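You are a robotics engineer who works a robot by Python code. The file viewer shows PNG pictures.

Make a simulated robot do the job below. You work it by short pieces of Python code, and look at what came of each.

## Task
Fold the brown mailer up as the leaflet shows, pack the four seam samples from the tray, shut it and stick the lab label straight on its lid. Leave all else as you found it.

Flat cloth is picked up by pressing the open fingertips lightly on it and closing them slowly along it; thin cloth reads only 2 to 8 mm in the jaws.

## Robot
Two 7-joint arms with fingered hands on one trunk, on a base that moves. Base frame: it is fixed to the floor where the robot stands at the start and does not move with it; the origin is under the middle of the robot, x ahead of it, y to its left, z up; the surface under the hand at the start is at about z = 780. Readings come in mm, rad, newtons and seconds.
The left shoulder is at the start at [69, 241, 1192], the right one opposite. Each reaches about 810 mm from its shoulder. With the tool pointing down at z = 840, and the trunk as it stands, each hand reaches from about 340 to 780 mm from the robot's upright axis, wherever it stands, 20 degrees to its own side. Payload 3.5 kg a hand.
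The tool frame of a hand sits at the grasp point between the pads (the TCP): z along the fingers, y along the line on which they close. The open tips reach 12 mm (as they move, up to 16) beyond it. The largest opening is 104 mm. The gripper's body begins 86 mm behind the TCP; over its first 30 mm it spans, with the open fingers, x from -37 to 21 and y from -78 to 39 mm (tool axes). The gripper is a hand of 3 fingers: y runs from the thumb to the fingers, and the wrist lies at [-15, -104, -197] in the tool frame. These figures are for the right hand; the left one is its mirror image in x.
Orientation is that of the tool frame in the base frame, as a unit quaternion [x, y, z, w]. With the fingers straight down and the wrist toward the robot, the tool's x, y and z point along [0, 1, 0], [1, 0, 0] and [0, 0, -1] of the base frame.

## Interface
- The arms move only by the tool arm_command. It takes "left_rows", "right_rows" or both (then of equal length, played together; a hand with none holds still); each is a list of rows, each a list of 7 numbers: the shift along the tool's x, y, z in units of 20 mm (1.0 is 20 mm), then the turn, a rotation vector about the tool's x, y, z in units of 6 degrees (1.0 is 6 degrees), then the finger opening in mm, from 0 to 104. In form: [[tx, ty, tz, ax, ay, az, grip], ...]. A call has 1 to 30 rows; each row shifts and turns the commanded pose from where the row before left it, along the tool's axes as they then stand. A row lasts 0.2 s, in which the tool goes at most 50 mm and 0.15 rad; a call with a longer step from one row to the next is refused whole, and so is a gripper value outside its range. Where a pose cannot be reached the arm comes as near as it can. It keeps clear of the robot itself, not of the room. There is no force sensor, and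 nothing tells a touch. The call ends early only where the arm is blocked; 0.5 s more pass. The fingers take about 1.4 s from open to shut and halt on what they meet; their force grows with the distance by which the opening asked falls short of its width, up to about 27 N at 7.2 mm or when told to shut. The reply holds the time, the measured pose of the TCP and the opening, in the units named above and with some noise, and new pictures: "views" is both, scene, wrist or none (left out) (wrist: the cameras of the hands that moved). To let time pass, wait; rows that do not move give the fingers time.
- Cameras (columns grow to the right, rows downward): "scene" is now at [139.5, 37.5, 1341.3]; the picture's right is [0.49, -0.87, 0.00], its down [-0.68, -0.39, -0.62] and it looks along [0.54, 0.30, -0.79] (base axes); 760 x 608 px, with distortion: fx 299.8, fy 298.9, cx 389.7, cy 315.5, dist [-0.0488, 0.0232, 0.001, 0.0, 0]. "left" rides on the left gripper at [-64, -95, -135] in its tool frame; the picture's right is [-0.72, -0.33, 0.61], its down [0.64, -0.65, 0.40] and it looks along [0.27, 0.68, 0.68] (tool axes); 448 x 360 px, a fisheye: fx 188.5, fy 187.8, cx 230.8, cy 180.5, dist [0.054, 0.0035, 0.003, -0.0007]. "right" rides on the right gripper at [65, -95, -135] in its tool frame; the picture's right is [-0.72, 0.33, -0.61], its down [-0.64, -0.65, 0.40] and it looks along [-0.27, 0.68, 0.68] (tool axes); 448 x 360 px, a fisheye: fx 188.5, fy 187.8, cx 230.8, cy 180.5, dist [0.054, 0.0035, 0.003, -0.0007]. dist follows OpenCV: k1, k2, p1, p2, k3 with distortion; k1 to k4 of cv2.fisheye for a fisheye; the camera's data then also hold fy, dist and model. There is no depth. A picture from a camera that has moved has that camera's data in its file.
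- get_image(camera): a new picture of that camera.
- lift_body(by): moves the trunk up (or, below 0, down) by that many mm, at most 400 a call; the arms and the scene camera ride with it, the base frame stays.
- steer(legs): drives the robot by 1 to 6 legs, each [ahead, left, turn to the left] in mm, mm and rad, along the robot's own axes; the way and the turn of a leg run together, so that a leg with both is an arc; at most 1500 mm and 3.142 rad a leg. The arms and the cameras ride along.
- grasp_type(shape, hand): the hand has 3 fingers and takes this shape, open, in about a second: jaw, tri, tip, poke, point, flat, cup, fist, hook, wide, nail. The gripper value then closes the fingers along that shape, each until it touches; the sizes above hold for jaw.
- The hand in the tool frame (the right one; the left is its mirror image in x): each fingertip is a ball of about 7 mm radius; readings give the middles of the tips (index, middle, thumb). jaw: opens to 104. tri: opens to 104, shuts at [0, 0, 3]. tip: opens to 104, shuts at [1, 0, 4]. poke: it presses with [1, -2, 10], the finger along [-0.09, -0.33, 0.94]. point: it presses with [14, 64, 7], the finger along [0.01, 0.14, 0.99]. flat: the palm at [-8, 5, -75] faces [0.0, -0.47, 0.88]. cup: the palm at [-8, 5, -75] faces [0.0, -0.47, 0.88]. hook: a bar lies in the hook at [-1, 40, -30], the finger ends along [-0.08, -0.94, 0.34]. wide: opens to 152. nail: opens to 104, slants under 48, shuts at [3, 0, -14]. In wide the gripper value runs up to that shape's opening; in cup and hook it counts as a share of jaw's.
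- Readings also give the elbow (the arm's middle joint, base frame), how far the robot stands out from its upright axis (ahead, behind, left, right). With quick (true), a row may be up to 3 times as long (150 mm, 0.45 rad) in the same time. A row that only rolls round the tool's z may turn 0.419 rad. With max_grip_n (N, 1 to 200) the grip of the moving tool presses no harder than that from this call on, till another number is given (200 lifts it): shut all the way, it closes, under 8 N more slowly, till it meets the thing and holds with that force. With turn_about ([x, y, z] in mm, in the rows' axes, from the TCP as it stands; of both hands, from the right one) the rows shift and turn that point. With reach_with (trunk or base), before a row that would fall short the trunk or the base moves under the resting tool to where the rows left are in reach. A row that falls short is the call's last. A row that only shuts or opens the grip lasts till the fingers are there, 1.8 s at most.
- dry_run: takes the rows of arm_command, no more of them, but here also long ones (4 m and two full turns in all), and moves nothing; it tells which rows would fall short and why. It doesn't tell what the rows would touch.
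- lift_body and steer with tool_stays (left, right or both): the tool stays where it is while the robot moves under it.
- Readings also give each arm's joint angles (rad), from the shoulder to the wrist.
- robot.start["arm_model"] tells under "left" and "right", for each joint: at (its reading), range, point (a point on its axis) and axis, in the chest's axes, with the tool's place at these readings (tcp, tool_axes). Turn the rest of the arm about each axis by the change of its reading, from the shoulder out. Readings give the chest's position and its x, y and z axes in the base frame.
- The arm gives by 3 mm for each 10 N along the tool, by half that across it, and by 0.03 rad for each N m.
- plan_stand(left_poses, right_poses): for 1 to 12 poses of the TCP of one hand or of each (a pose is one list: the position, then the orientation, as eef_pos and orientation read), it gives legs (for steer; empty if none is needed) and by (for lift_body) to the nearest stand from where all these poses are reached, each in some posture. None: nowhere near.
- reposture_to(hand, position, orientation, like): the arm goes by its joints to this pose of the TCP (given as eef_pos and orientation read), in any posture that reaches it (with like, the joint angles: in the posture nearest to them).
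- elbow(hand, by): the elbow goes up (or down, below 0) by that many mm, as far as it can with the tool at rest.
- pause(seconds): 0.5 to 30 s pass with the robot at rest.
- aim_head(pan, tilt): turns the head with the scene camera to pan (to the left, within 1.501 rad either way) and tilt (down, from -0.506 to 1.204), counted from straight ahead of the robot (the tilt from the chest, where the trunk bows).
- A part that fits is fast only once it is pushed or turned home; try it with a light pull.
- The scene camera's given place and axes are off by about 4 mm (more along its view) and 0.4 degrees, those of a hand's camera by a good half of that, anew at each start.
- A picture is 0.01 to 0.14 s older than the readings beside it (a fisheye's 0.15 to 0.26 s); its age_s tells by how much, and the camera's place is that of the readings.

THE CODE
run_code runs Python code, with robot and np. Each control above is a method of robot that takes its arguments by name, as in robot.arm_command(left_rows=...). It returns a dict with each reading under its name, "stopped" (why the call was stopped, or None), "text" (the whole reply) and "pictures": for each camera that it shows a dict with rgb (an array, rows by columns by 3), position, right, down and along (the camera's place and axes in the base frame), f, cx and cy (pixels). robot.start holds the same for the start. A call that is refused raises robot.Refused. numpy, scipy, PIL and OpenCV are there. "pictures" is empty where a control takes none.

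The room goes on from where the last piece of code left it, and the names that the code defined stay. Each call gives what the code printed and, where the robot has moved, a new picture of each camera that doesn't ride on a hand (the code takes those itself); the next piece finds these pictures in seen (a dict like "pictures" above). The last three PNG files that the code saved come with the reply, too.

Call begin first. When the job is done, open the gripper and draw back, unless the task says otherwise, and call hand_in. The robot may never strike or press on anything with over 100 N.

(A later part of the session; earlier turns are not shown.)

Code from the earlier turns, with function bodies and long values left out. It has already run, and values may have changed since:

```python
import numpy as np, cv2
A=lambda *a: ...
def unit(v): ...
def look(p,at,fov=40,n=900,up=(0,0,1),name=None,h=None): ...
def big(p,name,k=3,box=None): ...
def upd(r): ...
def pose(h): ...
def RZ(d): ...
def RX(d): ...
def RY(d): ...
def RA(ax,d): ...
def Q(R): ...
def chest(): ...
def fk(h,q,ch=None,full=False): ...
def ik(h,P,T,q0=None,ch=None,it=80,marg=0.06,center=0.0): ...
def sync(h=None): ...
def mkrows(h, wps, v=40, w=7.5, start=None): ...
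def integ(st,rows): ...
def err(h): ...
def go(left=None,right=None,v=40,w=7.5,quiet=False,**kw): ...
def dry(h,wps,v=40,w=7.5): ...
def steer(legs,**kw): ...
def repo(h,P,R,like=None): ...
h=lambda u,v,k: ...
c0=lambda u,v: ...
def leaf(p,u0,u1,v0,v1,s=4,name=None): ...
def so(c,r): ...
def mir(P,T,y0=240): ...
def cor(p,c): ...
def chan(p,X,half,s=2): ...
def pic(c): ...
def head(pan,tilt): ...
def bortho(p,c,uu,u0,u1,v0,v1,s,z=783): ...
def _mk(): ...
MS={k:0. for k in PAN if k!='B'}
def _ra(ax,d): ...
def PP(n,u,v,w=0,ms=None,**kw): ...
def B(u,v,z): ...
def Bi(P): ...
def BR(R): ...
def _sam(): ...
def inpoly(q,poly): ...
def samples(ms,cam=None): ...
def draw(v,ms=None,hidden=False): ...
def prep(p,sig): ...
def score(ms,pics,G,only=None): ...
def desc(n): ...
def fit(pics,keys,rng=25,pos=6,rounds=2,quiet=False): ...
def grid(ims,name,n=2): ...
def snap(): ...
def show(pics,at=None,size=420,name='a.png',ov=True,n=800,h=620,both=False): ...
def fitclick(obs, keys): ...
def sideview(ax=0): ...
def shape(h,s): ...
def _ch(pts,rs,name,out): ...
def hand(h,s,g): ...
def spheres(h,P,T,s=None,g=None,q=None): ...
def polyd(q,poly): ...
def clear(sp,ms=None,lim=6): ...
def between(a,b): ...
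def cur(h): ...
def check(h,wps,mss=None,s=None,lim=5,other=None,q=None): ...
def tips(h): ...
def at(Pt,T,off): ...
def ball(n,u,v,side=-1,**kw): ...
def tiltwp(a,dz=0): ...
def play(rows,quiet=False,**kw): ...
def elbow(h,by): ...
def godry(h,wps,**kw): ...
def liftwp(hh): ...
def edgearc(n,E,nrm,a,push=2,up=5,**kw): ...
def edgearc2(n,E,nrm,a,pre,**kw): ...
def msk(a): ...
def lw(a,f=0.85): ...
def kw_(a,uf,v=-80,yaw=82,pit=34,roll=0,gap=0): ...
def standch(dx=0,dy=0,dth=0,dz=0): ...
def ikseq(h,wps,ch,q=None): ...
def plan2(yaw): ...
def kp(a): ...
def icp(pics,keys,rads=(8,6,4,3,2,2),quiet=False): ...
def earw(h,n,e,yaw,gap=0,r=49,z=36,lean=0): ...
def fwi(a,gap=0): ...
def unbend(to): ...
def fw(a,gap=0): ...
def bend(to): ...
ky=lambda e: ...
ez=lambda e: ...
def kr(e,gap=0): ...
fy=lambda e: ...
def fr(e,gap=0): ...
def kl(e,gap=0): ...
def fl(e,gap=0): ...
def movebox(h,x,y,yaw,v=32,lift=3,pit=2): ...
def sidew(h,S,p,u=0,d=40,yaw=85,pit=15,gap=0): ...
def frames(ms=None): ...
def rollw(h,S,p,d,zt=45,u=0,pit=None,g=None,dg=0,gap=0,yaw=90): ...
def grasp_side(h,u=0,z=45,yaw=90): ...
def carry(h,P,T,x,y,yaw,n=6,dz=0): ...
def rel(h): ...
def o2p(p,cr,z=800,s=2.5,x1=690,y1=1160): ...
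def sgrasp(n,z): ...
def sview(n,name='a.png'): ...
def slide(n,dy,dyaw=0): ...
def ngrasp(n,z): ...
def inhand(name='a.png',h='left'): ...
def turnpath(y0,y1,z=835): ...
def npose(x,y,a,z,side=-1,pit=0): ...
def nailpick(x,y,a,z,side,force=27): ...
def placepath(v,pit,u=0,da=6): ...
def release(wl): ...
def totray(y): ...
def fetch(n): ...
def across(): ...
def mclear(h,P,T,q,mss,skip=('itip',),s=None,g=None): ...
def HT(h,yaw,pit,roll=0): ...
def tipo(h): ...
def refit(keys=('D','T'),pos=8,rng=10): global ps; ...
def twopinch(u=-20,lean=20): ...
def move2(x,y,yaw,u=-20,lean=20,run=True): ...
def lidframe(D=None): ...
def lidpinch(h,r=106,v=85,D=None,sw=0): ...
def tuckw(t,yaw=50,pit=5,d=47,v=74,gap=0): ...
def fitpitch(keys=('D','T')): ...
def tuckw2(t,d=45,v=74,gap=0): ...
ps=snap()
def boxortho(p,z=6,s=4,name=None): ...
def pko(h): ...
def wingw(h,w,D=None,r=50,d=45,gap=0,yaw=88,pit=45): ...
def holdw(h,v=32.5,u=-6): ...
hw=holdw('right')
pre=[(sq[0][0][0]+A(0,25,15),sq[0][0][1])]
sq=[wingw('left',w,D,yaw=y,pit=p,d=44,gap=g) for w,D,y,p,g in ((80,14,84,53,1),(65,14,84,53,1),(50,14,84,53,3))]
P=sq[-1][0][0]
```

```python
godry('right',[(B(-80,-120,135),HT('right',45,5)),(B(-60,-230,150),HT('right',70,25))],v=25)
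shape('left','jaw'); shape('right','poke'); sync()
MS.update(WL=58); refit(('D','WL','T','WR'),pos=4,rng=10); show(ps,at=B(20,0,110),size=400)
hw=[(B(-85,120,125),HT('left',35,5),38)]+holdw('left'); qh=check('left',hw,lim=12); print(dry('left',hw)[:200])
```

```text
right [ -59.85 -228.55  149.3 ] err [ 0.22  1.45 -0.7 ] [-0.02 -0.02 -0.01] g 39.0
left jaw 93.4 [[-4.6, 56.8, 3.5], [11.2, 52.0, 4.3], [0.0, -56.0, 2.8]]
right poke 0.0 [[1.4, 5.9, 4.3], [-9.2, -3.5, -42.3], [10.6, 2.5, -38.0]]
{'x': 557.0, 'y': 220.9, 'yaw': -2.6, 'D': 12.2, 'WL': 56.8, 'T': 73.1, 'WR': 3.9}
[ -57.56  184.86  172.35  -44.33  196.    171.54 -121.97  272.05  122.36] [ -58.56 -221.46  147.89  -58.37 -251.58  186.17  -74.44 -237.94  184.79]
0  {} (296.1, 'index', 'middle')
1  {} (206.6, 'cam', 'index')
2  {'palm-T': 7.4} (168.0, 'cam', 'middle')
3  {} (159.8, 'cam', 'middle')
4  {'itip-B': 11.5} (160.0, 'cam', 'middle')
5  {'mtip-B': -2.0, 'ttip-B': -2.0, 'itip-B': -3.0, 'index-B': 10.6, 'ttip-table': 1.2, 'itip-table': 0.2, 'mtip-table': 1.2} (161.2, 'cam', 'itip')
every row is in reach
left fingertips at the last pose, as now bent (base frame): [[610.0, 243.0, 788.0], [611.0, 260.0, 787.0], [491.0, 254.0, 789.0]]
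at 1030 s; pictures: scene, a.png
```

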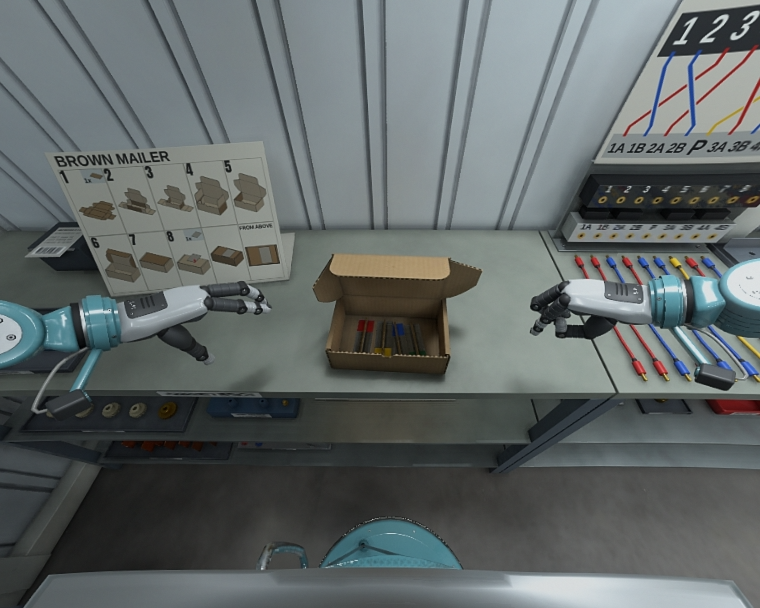

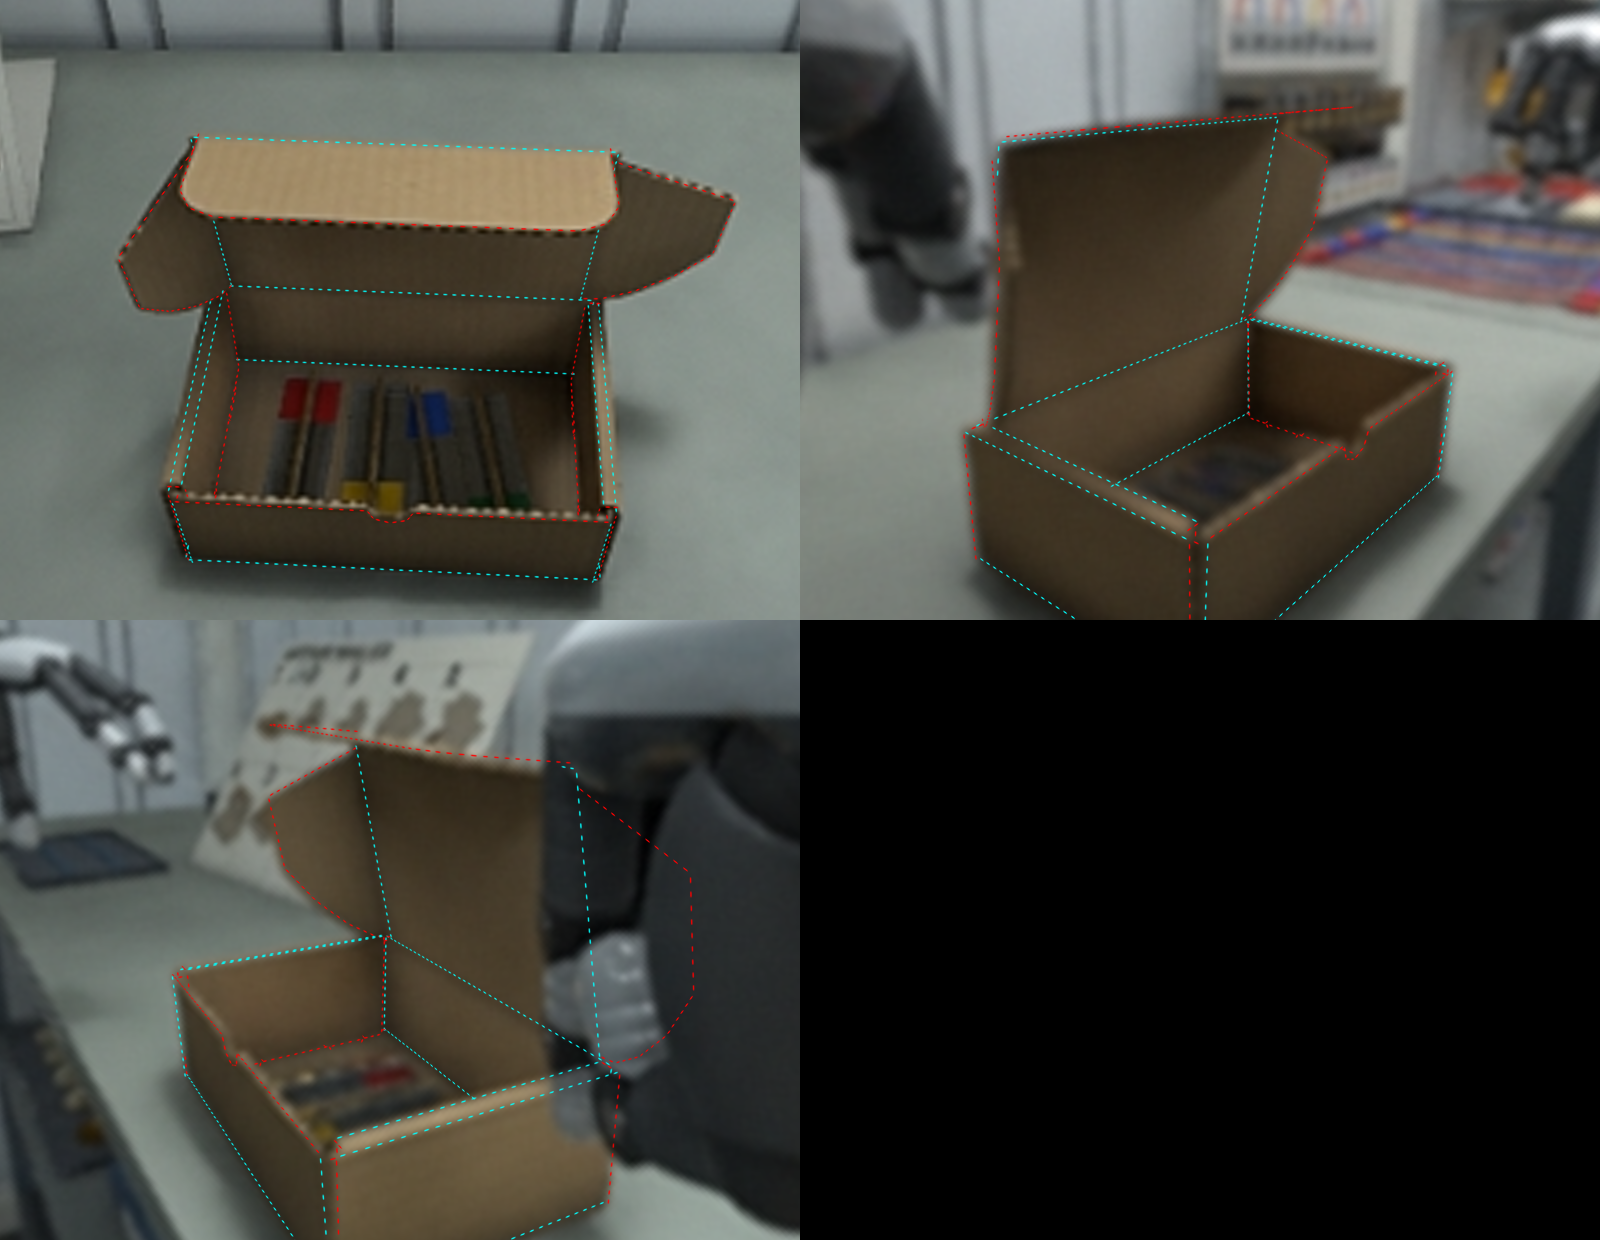

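```python
hw[2]=(hw[2][0]+A(0,0,-3),)+hw[2][1:]
go(left=hw,v=25); print(Bi(tips('left')))
sq=[wingw('right',0,gap=14,yaw=90)]+[wingw('right',w,D,yaw=90) for w,D in ((3,12),(15,15),(30,19),(45,20))]
pre=[(sq[0][0][0]+A(-60,-70,25),HT('right',82,40)),(sq[0][0][0]+A(0,-40,15),sq[0][0][1])]
check('right',pre+[s[0] for s in sq],[{},{}]+[s[1] for s in sq],lim=6)
godry('right',pre+[sq[0][0]],v=25)
go(right=[s[0] for s in sq[1:]],v=7)
MS.update(WR=45,D=20); refit(('D','WR','T','WL'),pos=5,rng=10); show(ps,at=B(30,-70,110),size=340)
```

```text
left [-5.99 30.95 16.9 ] err [0.05 0.95 5.4 ] [-0.26 -0.56 -0.14] g 42.3
[[ 21.33  24.47  13.4 ]
 [ 22.47  41.86  13.34]
 [-35.06  31.11  13.51]]
0  {} (189.9, 'itip', 'cam')
1  {} (193.6, 'itip', 'palm')
2  {} (153.6, 'itip', 'palm')
3  {'itip-WR': -0.3, 'index-WR': 1.2} (148.4, 'itip', 'palm')
4  {'itip-WR': -0.9, 'index-WR': 3.0} (145.2, 'itip', 'palm')
5  {'itip-WR': -1.6, 'index-WR': 4.9} (139.6, 'itip', 'palm')
6  {'itip-WR': -2.4, 'index-WR': 5.6} (132.8, 'itip', 'palm')
right [  81.82 -145.13  127.  ] err [-1.78 -0.93  2.03] [ 0.43 -0.34  0.12] g 0.0
right [  30.71 -137.35  114.  ] err [-0.01 -1.11  3.14] [ 0.42 -0.4  -0.03] g 0.0
{'x': 555.6, 'y': 220.7, 'yaw': -3.4, 'D': 19.4, 'WR': 43.8, 'T': 73.5, 'WL': 56.4}
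[ 22.79  24.54  13.55  23.64  41.45  13.67 -33.77  30.04  13.77] [  31.52 -135.    111.1    42.98 -173.08  143.48   28.05 -168.57  139.88]
at 1040 s; pictures: scene, a.png
```

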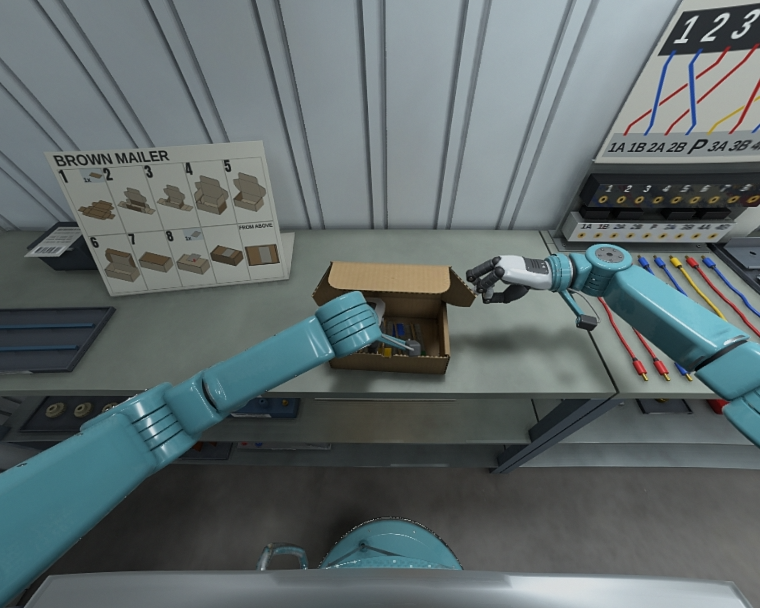

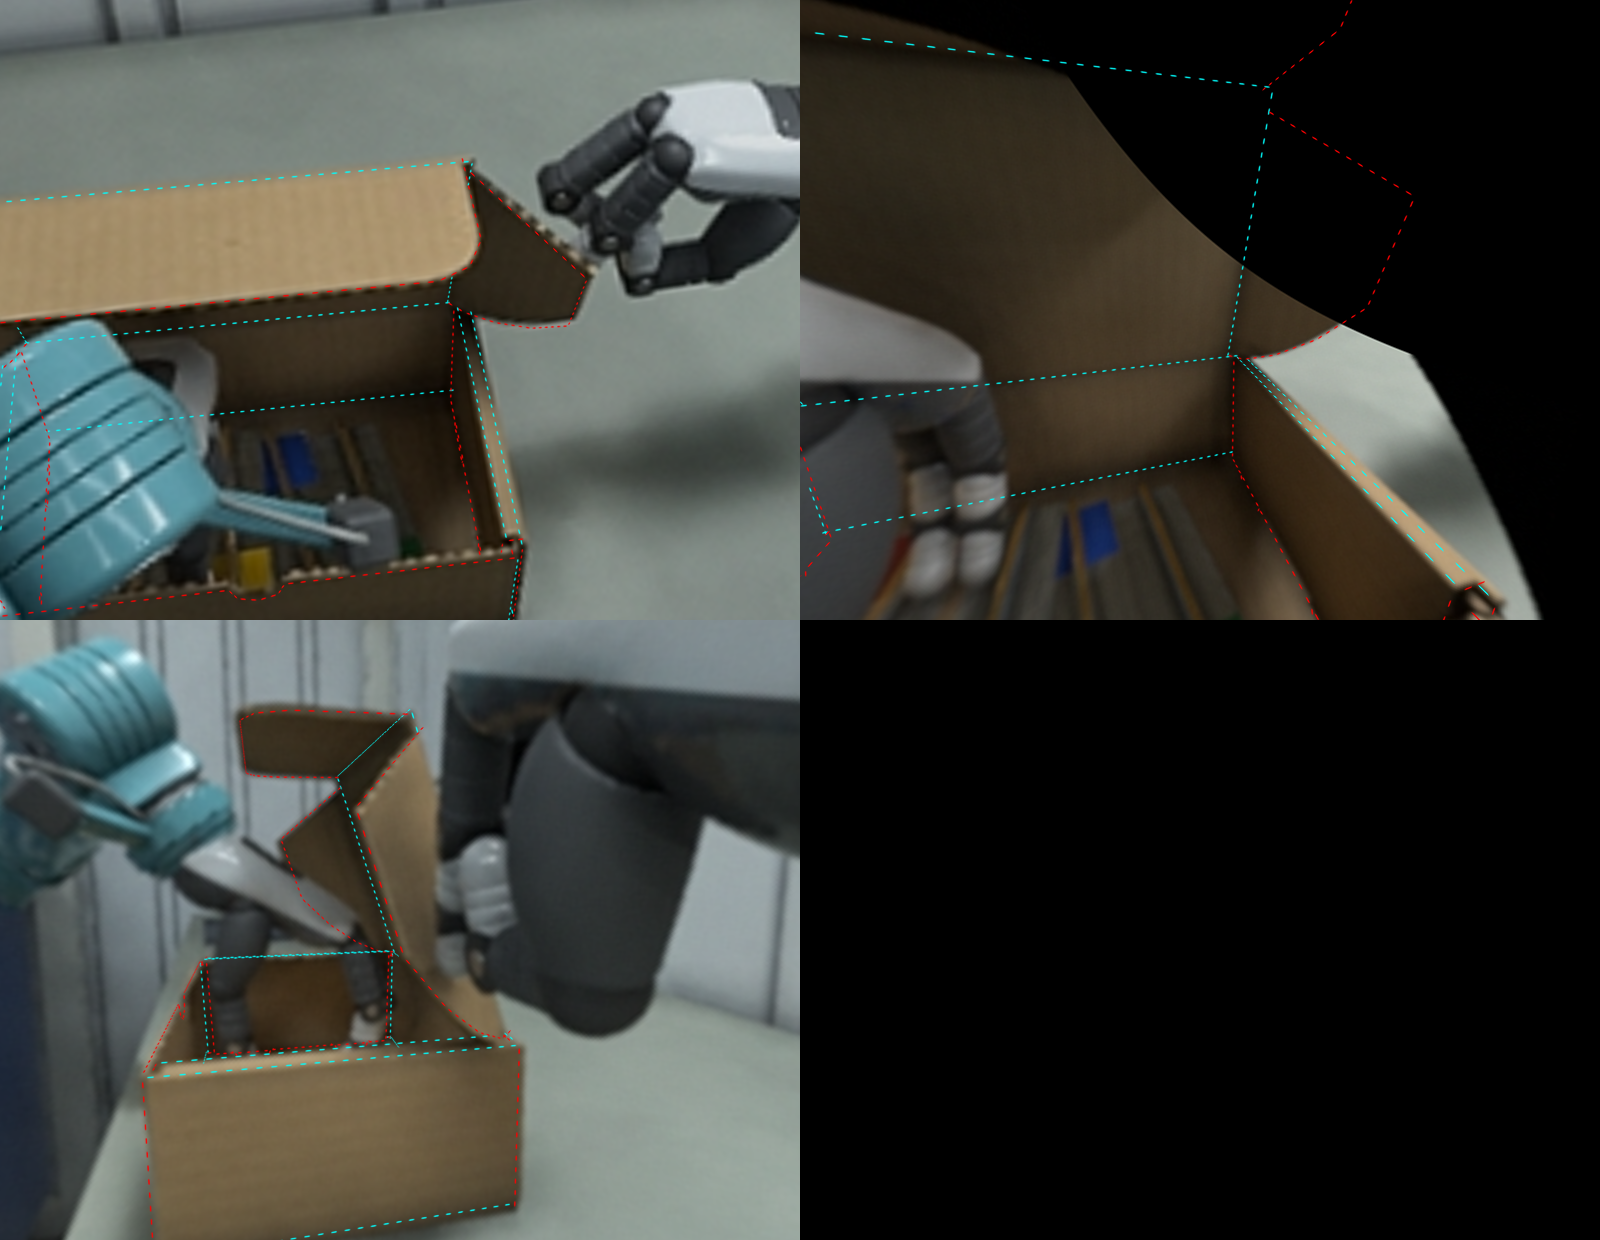

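```python
sq=[wingw('right',w,D,yaw=y,pit=p,d=44,gap=1) for w,D,y,p in ((55,19,88,47),(68,17,86,50),(80,14,84,53),(94,12,82,55))]
godry('right',[s[0] for s in sq],v=6)
MS.update(WR=92,D=14); refit(('D','WR','T'),pos=3,rng=6); show(ps,at=B(30,-70,110),size=300,name='b.png')
sq=[wingw('right',w,D,yaw=y,pit=p,d=44,gap=g) for w,D,y,p,g in ((80,14,84,53,1),(65,14,84,53,1),(50,14,84,53,3))]
P=sq[-1][0][0]
go(right=[s[0] for s in sq]+[(P+A(-10,-50,10),sq[-1][0][1]),(B(-30,-250,150),HT('right',75,40))],v=15)
godry('left',[w[:3] for w in hw[-2::-1]]+[(B(-70,200,150),HT('left',60,20)),(B(-30,250,150),HT('left',75,40))],v=25)
shape('right','jaw'); sync()
MS.update(WR=58); refit(('D','WL','T','WR'),pos=4,rng=8); show(ps,at=B(20,0,110),size=400)
```

```text
right [  18.46 -106.96  114.1 ] err [-0.11 -1.74  1.59] [0.3  0.05 0.27] g 0.0
{'x': 555.4, 'y': 220.5, 'yaw': -3.8, 'D': 12.4, 'WR': 90.5, 'T': 71.6}
[ 22.92  24.5   13.6   23.    42.    13.5  -33.6   30.66  13.33] [  17.67 -103.2   112.38   23.23 -148.52  136.82    9.25 -141.08  135.64]
right [ -30.84 -252.83  152.  ] err [-1.03 -2.76  2.  ] [ 0.54 -0.01  0.1 ] g 0.0
left [-30.52 249.41 148.5 ] err [-0.56 -0.56 -1.5 ] [-0.04 -0.35 -0.07] g 37.6
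right jaw 97.7 [[4.0, 52.5, 5.2], [-11.7, 55.2, 3.7], [-0.6, -55.7, 3.0]]
{'x': 555.4, 'y': 220.3, 'yaw': -3.6, 'D': 12.1, 'WL': 57.5, 'T': 72.5, 'WR': 62.0}
[-29.65 225.85 161.71 -13.44 230.69 161.69 -34.13 268.42 128.64] [ -24.24 -209.03  180.78   -8.8  -212.05  183.68  -41.55 -291.32  112.49]
at 1052 s; pictures: scene, b.png, a.png
```

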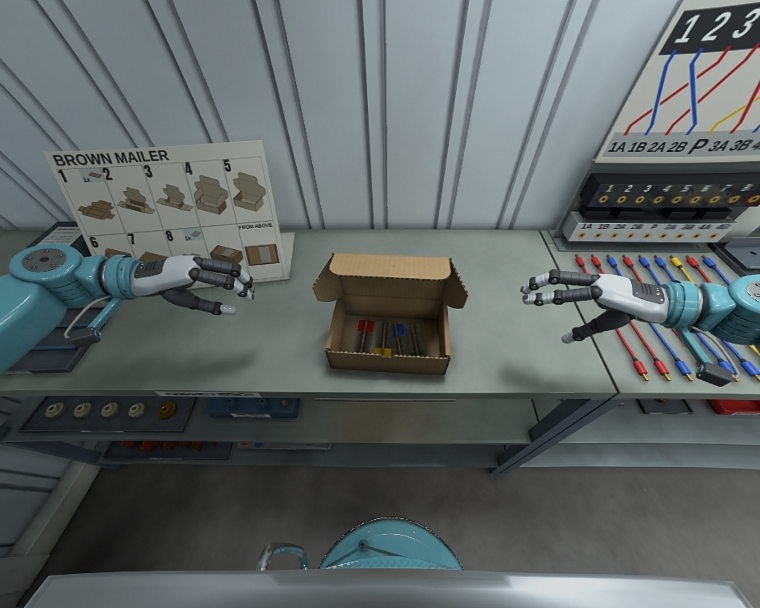

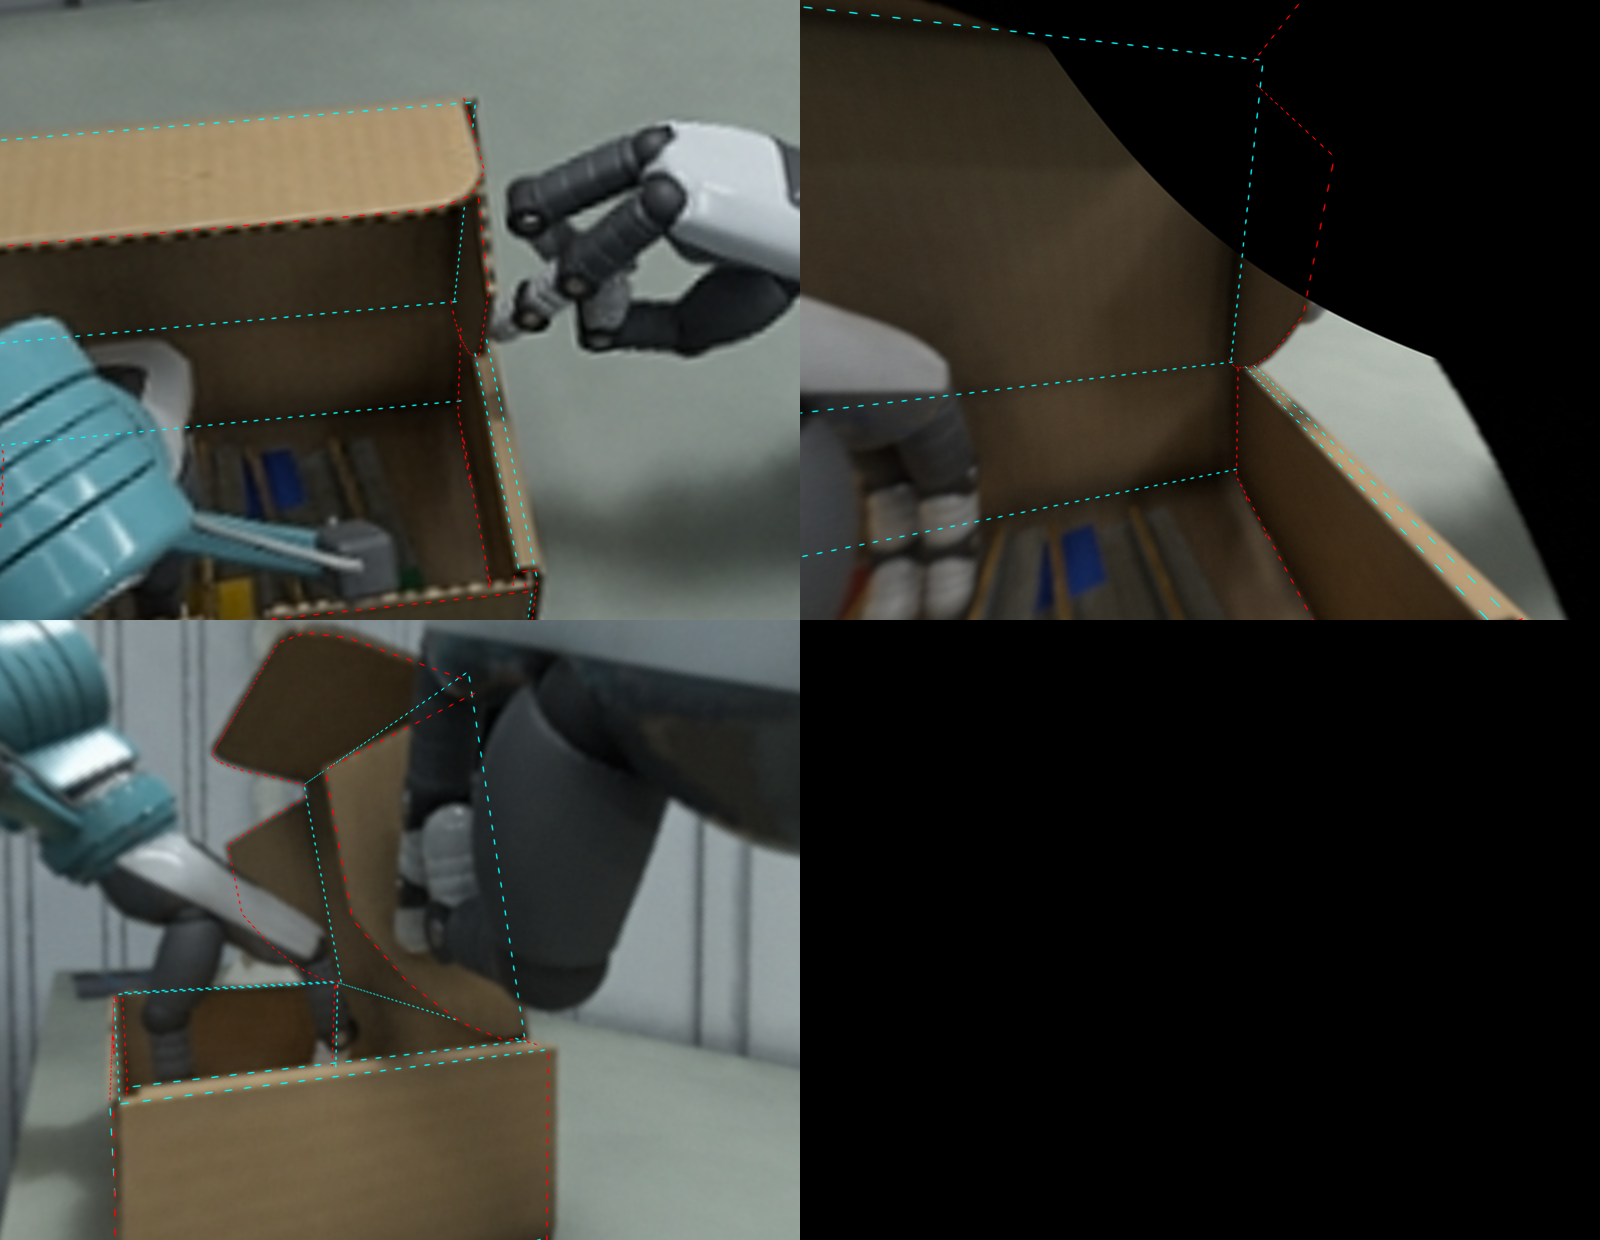

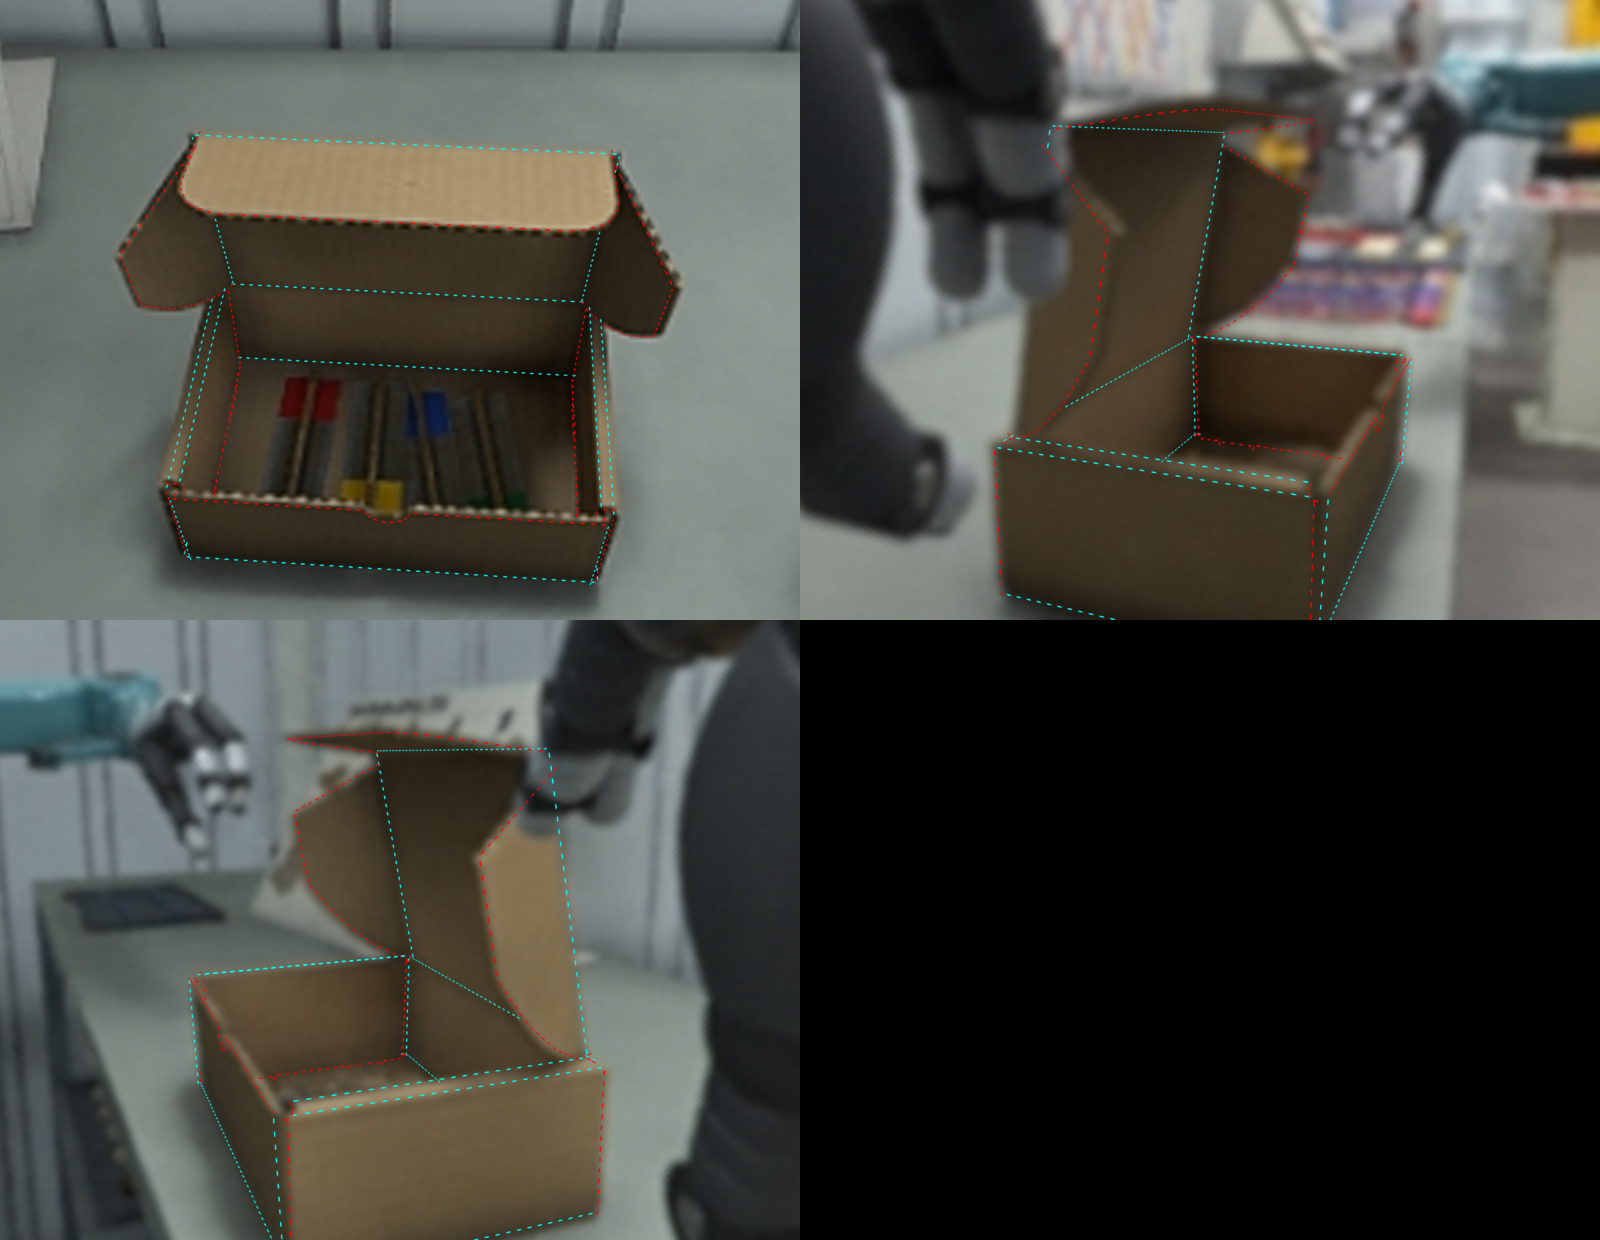

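```python
def lidw(h,D,W,r=96,d=36,vf=76,gf=1.5,gt=0,Wf=95):
    s=1 if h=='left' else -1; n='WL' if s>0 else 'WR'
    t0=PP(n,135.2+r,s*(97+d),-6.8,D=D,**{n:Wf}); f0=PP('D',135.2+r,s*vf,-7.3-gf,D=D)
    y=unit(f0-t0); g=np.linalg.norm(f0-t0)-14.5; x=-s*lidframe(D)[:,0]; z=np.cross(x,y); T=np.stack([x,y,z],1)
    t=PP(n,135.2+r,s*(97+d),-6.8-gt,D=D,**{n:W})
    return (t-T@A(0,-g/2-7.5,2.5),T,float(g)),{n:W,'D':D}
D0=MS['D']
def seqC(h):
    W0=MS['WL' if h=='left' else 'WR']
    a=[lidw(h,D0,58,gt=35),lidw(h,D0,58,gt=8)]
    b=[lidw(h,D0,w) for w in (60,70,80,88,95)]
    c=[lidw(h,D,95,r=r) for D,r in((18,94),(25,93),(32,92),(40,91),(48,90.5),(55,90))]
    return a,b,c
for h in('left','right'):
    a,b,c=seqC(h); al=a+b+c
    print(h,al[0][0][1][:,2],al[0][0][2])
    q=check(h,[x[0] for x in al],[x[1] for x in al],lim=5); print(q,fk(h,q,None,True)[2][3]); print(dry(h,[x[0] for x in al])[:250])
```

```text
left [-0.52 -0.85 -0.09] 37.0270170177114
0  {} (333.2, 'itip', 'mtip')
1  {} (307.6, 'itip', 'mtip')
2  {'ttip-WL': -2.5} (298.9, 'itip', 'mtip')
3  {'itip-D': 3.4, 'mtip-D': 4.5, 'ttip-WL': -2.6} (293.0, 'itip', 'mtip')
4  {'itip-D': 0.6, 'mtip-D': 1.7, 'ttip-WL': -2.6} (286.8, 'itip', 'mtip')
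5  {'itip-D': -0.9, 'mtip-D': 0.2, 'ttip-WL': -2.7} (281.8, 'itip', 'mtip')
6  {'itip-D': -1.6, 'mtip-D': -0.5, 'ttip-WL': -2.7} (277.3, 'itip', 'mtip')
7  {'itip-D': -1.6, 'mtip-D': -0.5, 'ttip-WL': -2.7} (275.5, 'itip', 'mtip')
8  {'itip-D': -1.6, 'mtip-D': -0.5, 'ttip-WL': -2.7} (273.8, 'itip', 'mtip')
9  {'itip-D': -1.6, 'mtip-D': -0.5, 'ttip-WL': -2.7} (272.3, 'itip', 'itip')
10  {'itip-D': -1.6, 'mtip-D': -0.5, 'ttip-WL': -2.7} (271.4, 'itip', 'itip')
11  {'itip-D': -1.6, 'mtip-D': -0.5, 'ttip-WL': -2.7} (271.4, 'itip', 'itip')
12  {'itip-D': -1.6, 'mtip-D': -0.5, 'ttip-WL': -2.7} (272.2, 'itip', 'itip')
[ 0.79  0.52 -0.69  1.13  2.49 -1.27 -1.11] [310.71 593.54 944.24]
every row is in reach
left fingertips at the last pose, as now bent (base frame): [[556.0, 296.0, 916.0], [570.0, 295.0, 906.0], [535.0, 323.0, 875.0]]
right [-0.41  0.91 -0.09] 37.027017017711266
0  {} (356.5, 'itip', 'mtip')
1  {} (330.7, 'itip', 'mtip')
2  {'ttip-WR': -2.5} (321.9, 'itip', 'mtip')
3  {'itip-D': 3.4, 'mtip-D': 4.5, 'ttip-WR': -2.6} (316.0, 'itip', 'itip')
4  {'itip-D': 0.6, 'mtip-D': 1.7, 'ttip-WR': -2.6} (309.7, 'itip', 'itip')
5  {'itip-D': -0.9, 'mtip-D': 0.2, 'ttip-WR': -2.7} (304.6, 'itip', 'itip')
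6  {'itip-D': -1.6, 'mtip-D': -0.5, 'ttip-WR': -2.7} (300.2, 'itip', 'itip')
7  {'itip-D': -1.6, 'mtip-D': -0.5, 'ttip-WR': -2.7} (297.5, 'itip', 'itip')
8  {'itip-D': -1.6, 'mtip-D': -0.5, 'ttip-WR': -2.7} (294.8, 'itip', 'itip')
9  {'itip-D': -1.6, 'mtip-D': -0.5, 'ttip-WR': -2.7} (292.7, 'itip', 'itip')
10  {'itip-D': -1.6, 'mtip-D': -0.5, 'ttip-WR': -2.7} (291.1, 'itip', 'itip')
11  {'itip-D': -1.6, 'mtip-D': -0.5, 'ttip-WR': -2.7} (290.2, 'itip', 'itip')
12  {'itip-D': -1.6, 'mtip-D': -0.5, 'ttip-WR': -2.7} (290.1, 'itip', 'itip')
[ 0.66  0.6  -0.67  1.36  2.52 -1.05 -1.11] [ 276.21 -178.05  934.93]
every row is in reach
right fingertips at the last pose, as now bent (base frame): [[563.0, 159.0, 933.0], [580.0, 161.0, 926.0], [506.0, 107.0, 851.0]]
at 1052 s; pictures: scene
```

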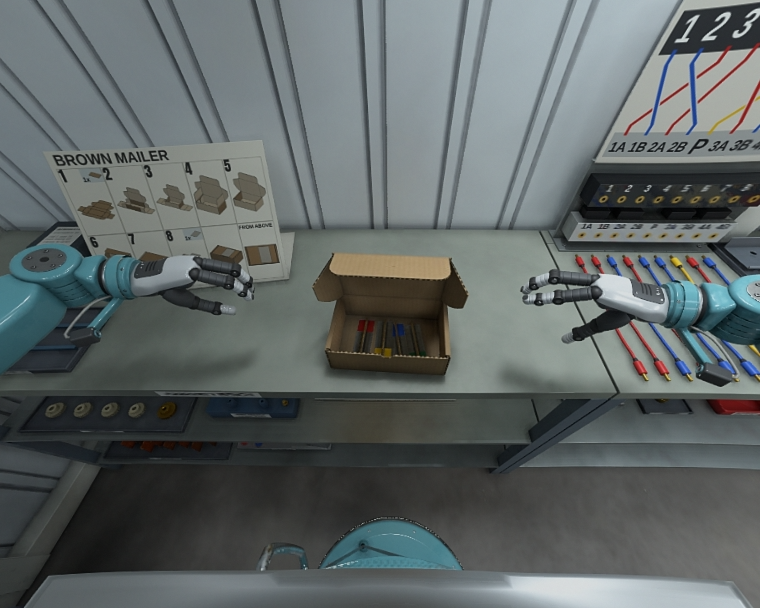

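```python
def seqC(h):
    k=dict(gf=3.5,Wf=94)
    a=[lidw(h,D0,58,gt=35,**k),lidw(h,D0,58,gt=8,**k)]
    b=[lidw(h,D0,w,gt=0.5,**k) for w in (60,70,80,88,94)]
    c=[lidw(h,D,94,r=r,gt=0.5,**k) for D,r in((18,94),(25,93),(32,92),(40,91),(48,90.5),(55,90))]
    return a,b,c
SQ={h:seqC(h) for h in('left','right')}
def both(f,n=None,**kw): return go(**{h:[x[0]+((n,) if n else ()) for x in f(h)] for h in('left','right')},**kw)
both(lambda h:SQ[h][0],v=20)
both(lambda h:SQ[h][0][1:],2)
refit(('D',),pos=3,rng=4)
OFF={h:err(h)[0] for h in SQ}; print(OFF)
SQ={h:seqC(h) for h in('left','right')}
SQ={h:[[((x[0][0]-OFF[h],)+x[0][1:],x[1]) for x in part] for part in SQ[h]] for h in SQ}
both(lambda h:SQ[h][1],2)
MS.update(WL=93,WR=93); refit(('D','WL','WR'),pos=3,rng=5); show(ps,at=B(20,0,110),size=400)
```

```text
left [ 53.39 118.27 167.1 ] err [0.01 0.19 2.44] [-0.22 -0.02  0.16] g 38.8
right [  53.69 -117.37  164.4 ] err [ 0.35  0.68 -0.26] [-0.16 -0.16 -0.  ] g 38.2
left [ 53.39 118.17 167.1 ] err [0.01 0.09 2.44] [-0.22 -0.02  0.16] g 38.8
right [  53.69 -117.37  164.4 ] err [ 0.35  0.68 -0.26] [-0.16 -0.16 -0.  ] g 38.2
{'x': 556.4, 'y': 220.9, 'yaw': -3.3, 'D': 12.4}
[ 72.75 100.92 176.97  75.58 101.35 160.31  28.24 127.81 162.08] [  71.77 -103.    174.29   74.96 -102.08  157.18   27.48 -128.03  160.14]
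{'left': array([0.01, 0.09, 2.44]), 'right': array([ 0.35,  0.68, -0.26])}
left [ 40.1   92.08 162.8 ] err [0.28 0.94 3.11] [-0.18  0.09 -0.24] g 39.4
right [ 39.84 -92.34 161.6 ] err [ 0.24 -0.44 -0.79] [-0.16 -0.16 -0.29] g 38.8
{'x': 555.0, 'y': 220.0, 'yaw': -3.8, 'D': 14.7, 'WL': 91.0, 'WR': 92.2}
[ 60.46  77.13 172.62  63.25  77.59 155.95  14.68 104.49 158.25] [  61.41  -75.61  171.49   64.59  -74.67  154.38   15.37 -101.8   156.47]
at 1060 s; pictures: scene, a.png
```

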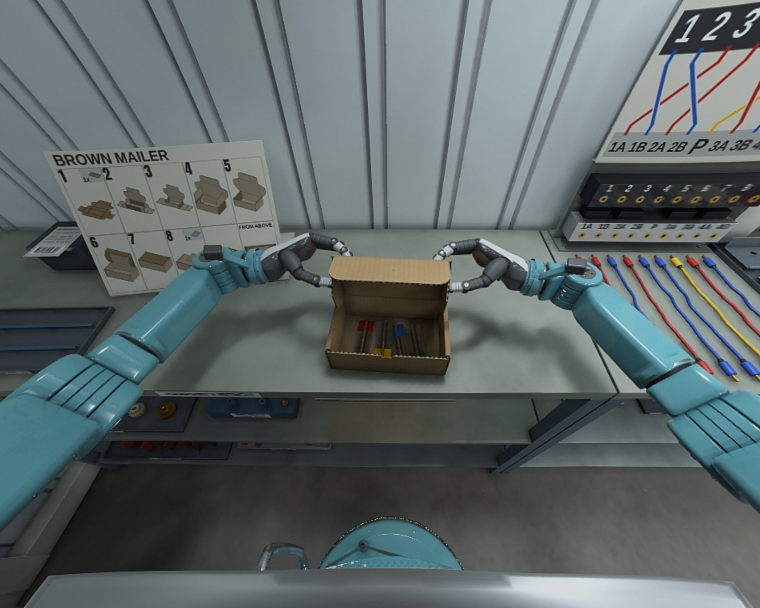

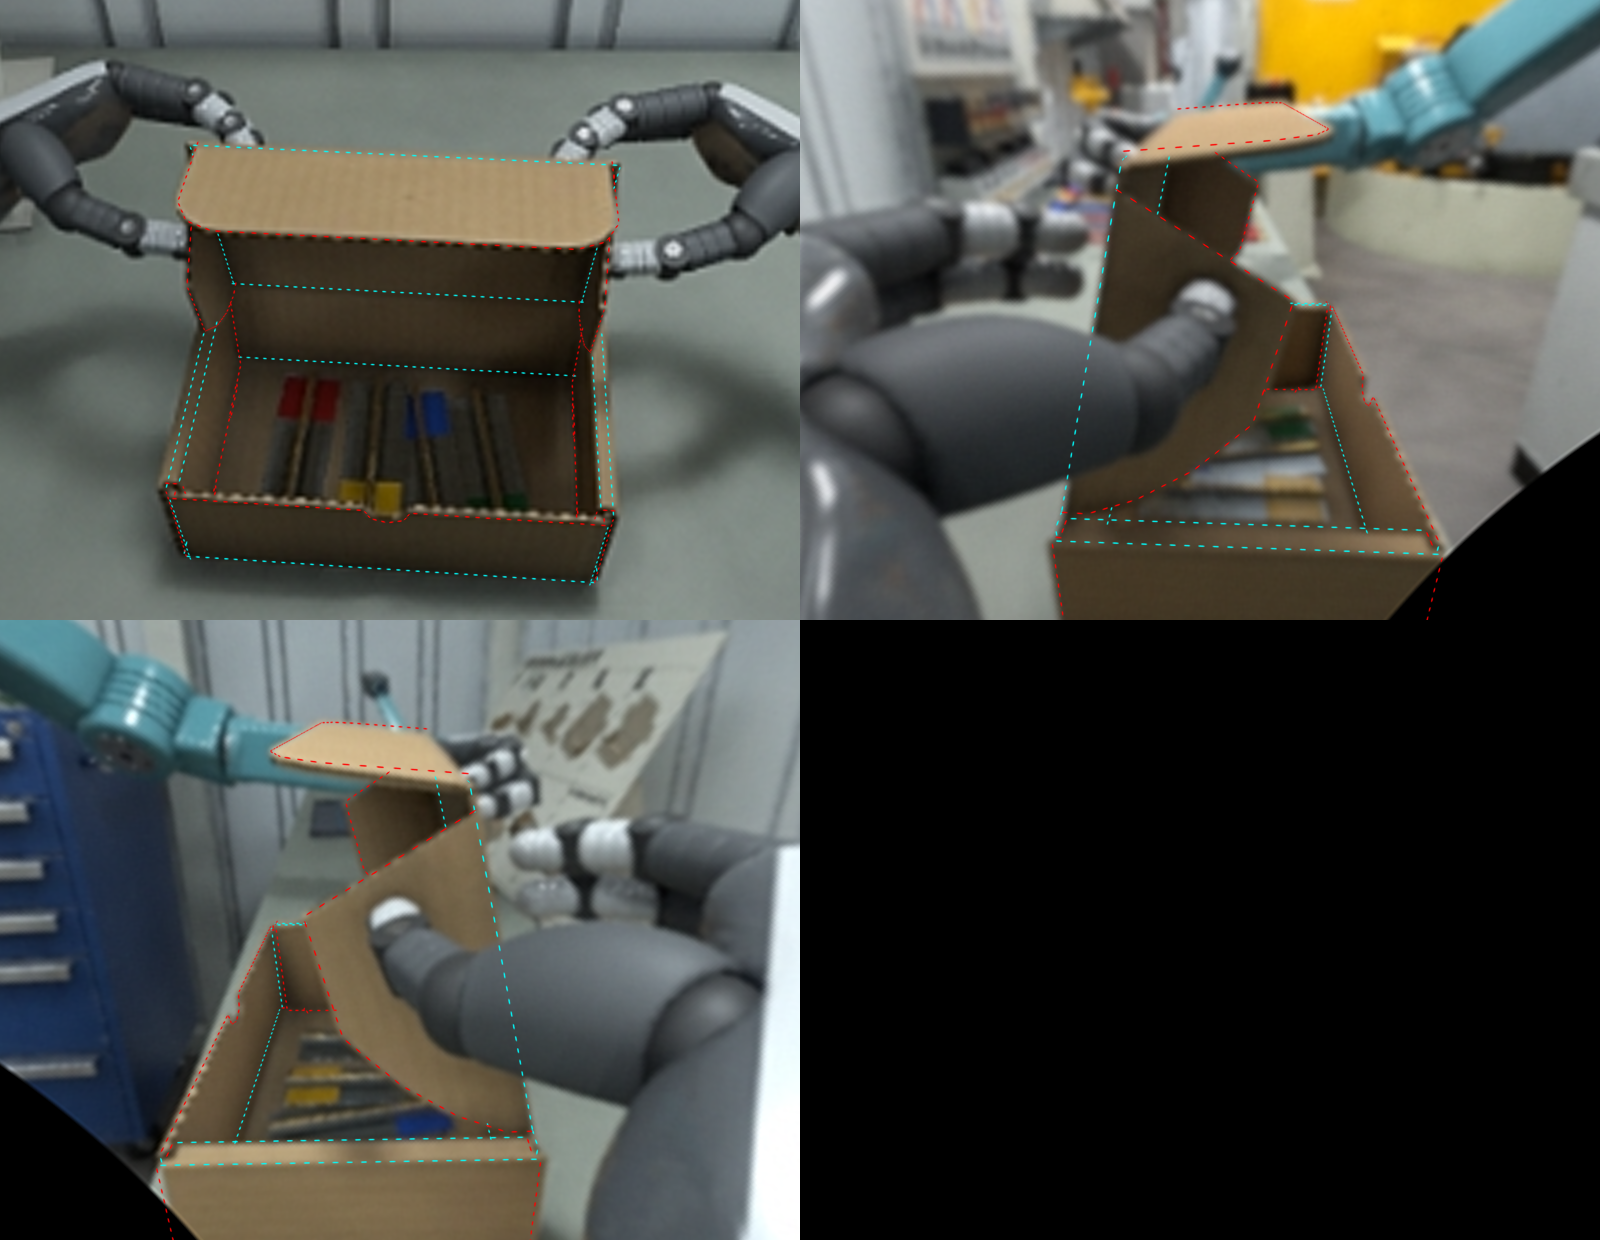

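```python
Rz=RZ(MS['yaw']); IN={'left':Rz@A(0,-1.5,0),'right':Rz@A(0,0.8,0)}
def cpart(h,i0,i1): return [((x[0][0]+IN[h],)+x[0][1:],x[1]) for x in SQ[h][2][i0:i1]]
both(lambda h:[((SQ[h][1][-1][0][0]+IN[h],)+SQ[h][1][-1][0][1:],0)],2,quiet=True)
both(lambda h:cpart(h,0,3),3)
MS.update(D=33,WL=93,WR=93); refit(('D','WL','WR'),pos=5,rng=6); show(ps,at=B(10,0,100),size=380)
```

```text
left [ 14.33  92.82 144.4 ] err [1.67 2.04 3.49] [-0.19  0.2  -0.03] g 35.4
right [ 14.98 -89.83 144.4 ] err [0.98 0.17 0.79] [-0.05 -0.01 -0.09] g 39.7
{'x': 555.2, 'y': 220.8, 'yaw': -3.3, 'D': 29.0, 'WL': 95.7, 'WR': 90.4}
[ 30.58  74.93 160.14  38.4   76.1  145.59  -7.14 101.9  129.89] [  30.86  -74.45  161.12   37.89  -74.4   145.3    -8.22 -101.49  130.82]
at 1063 s; pictures: scene, a.png
```

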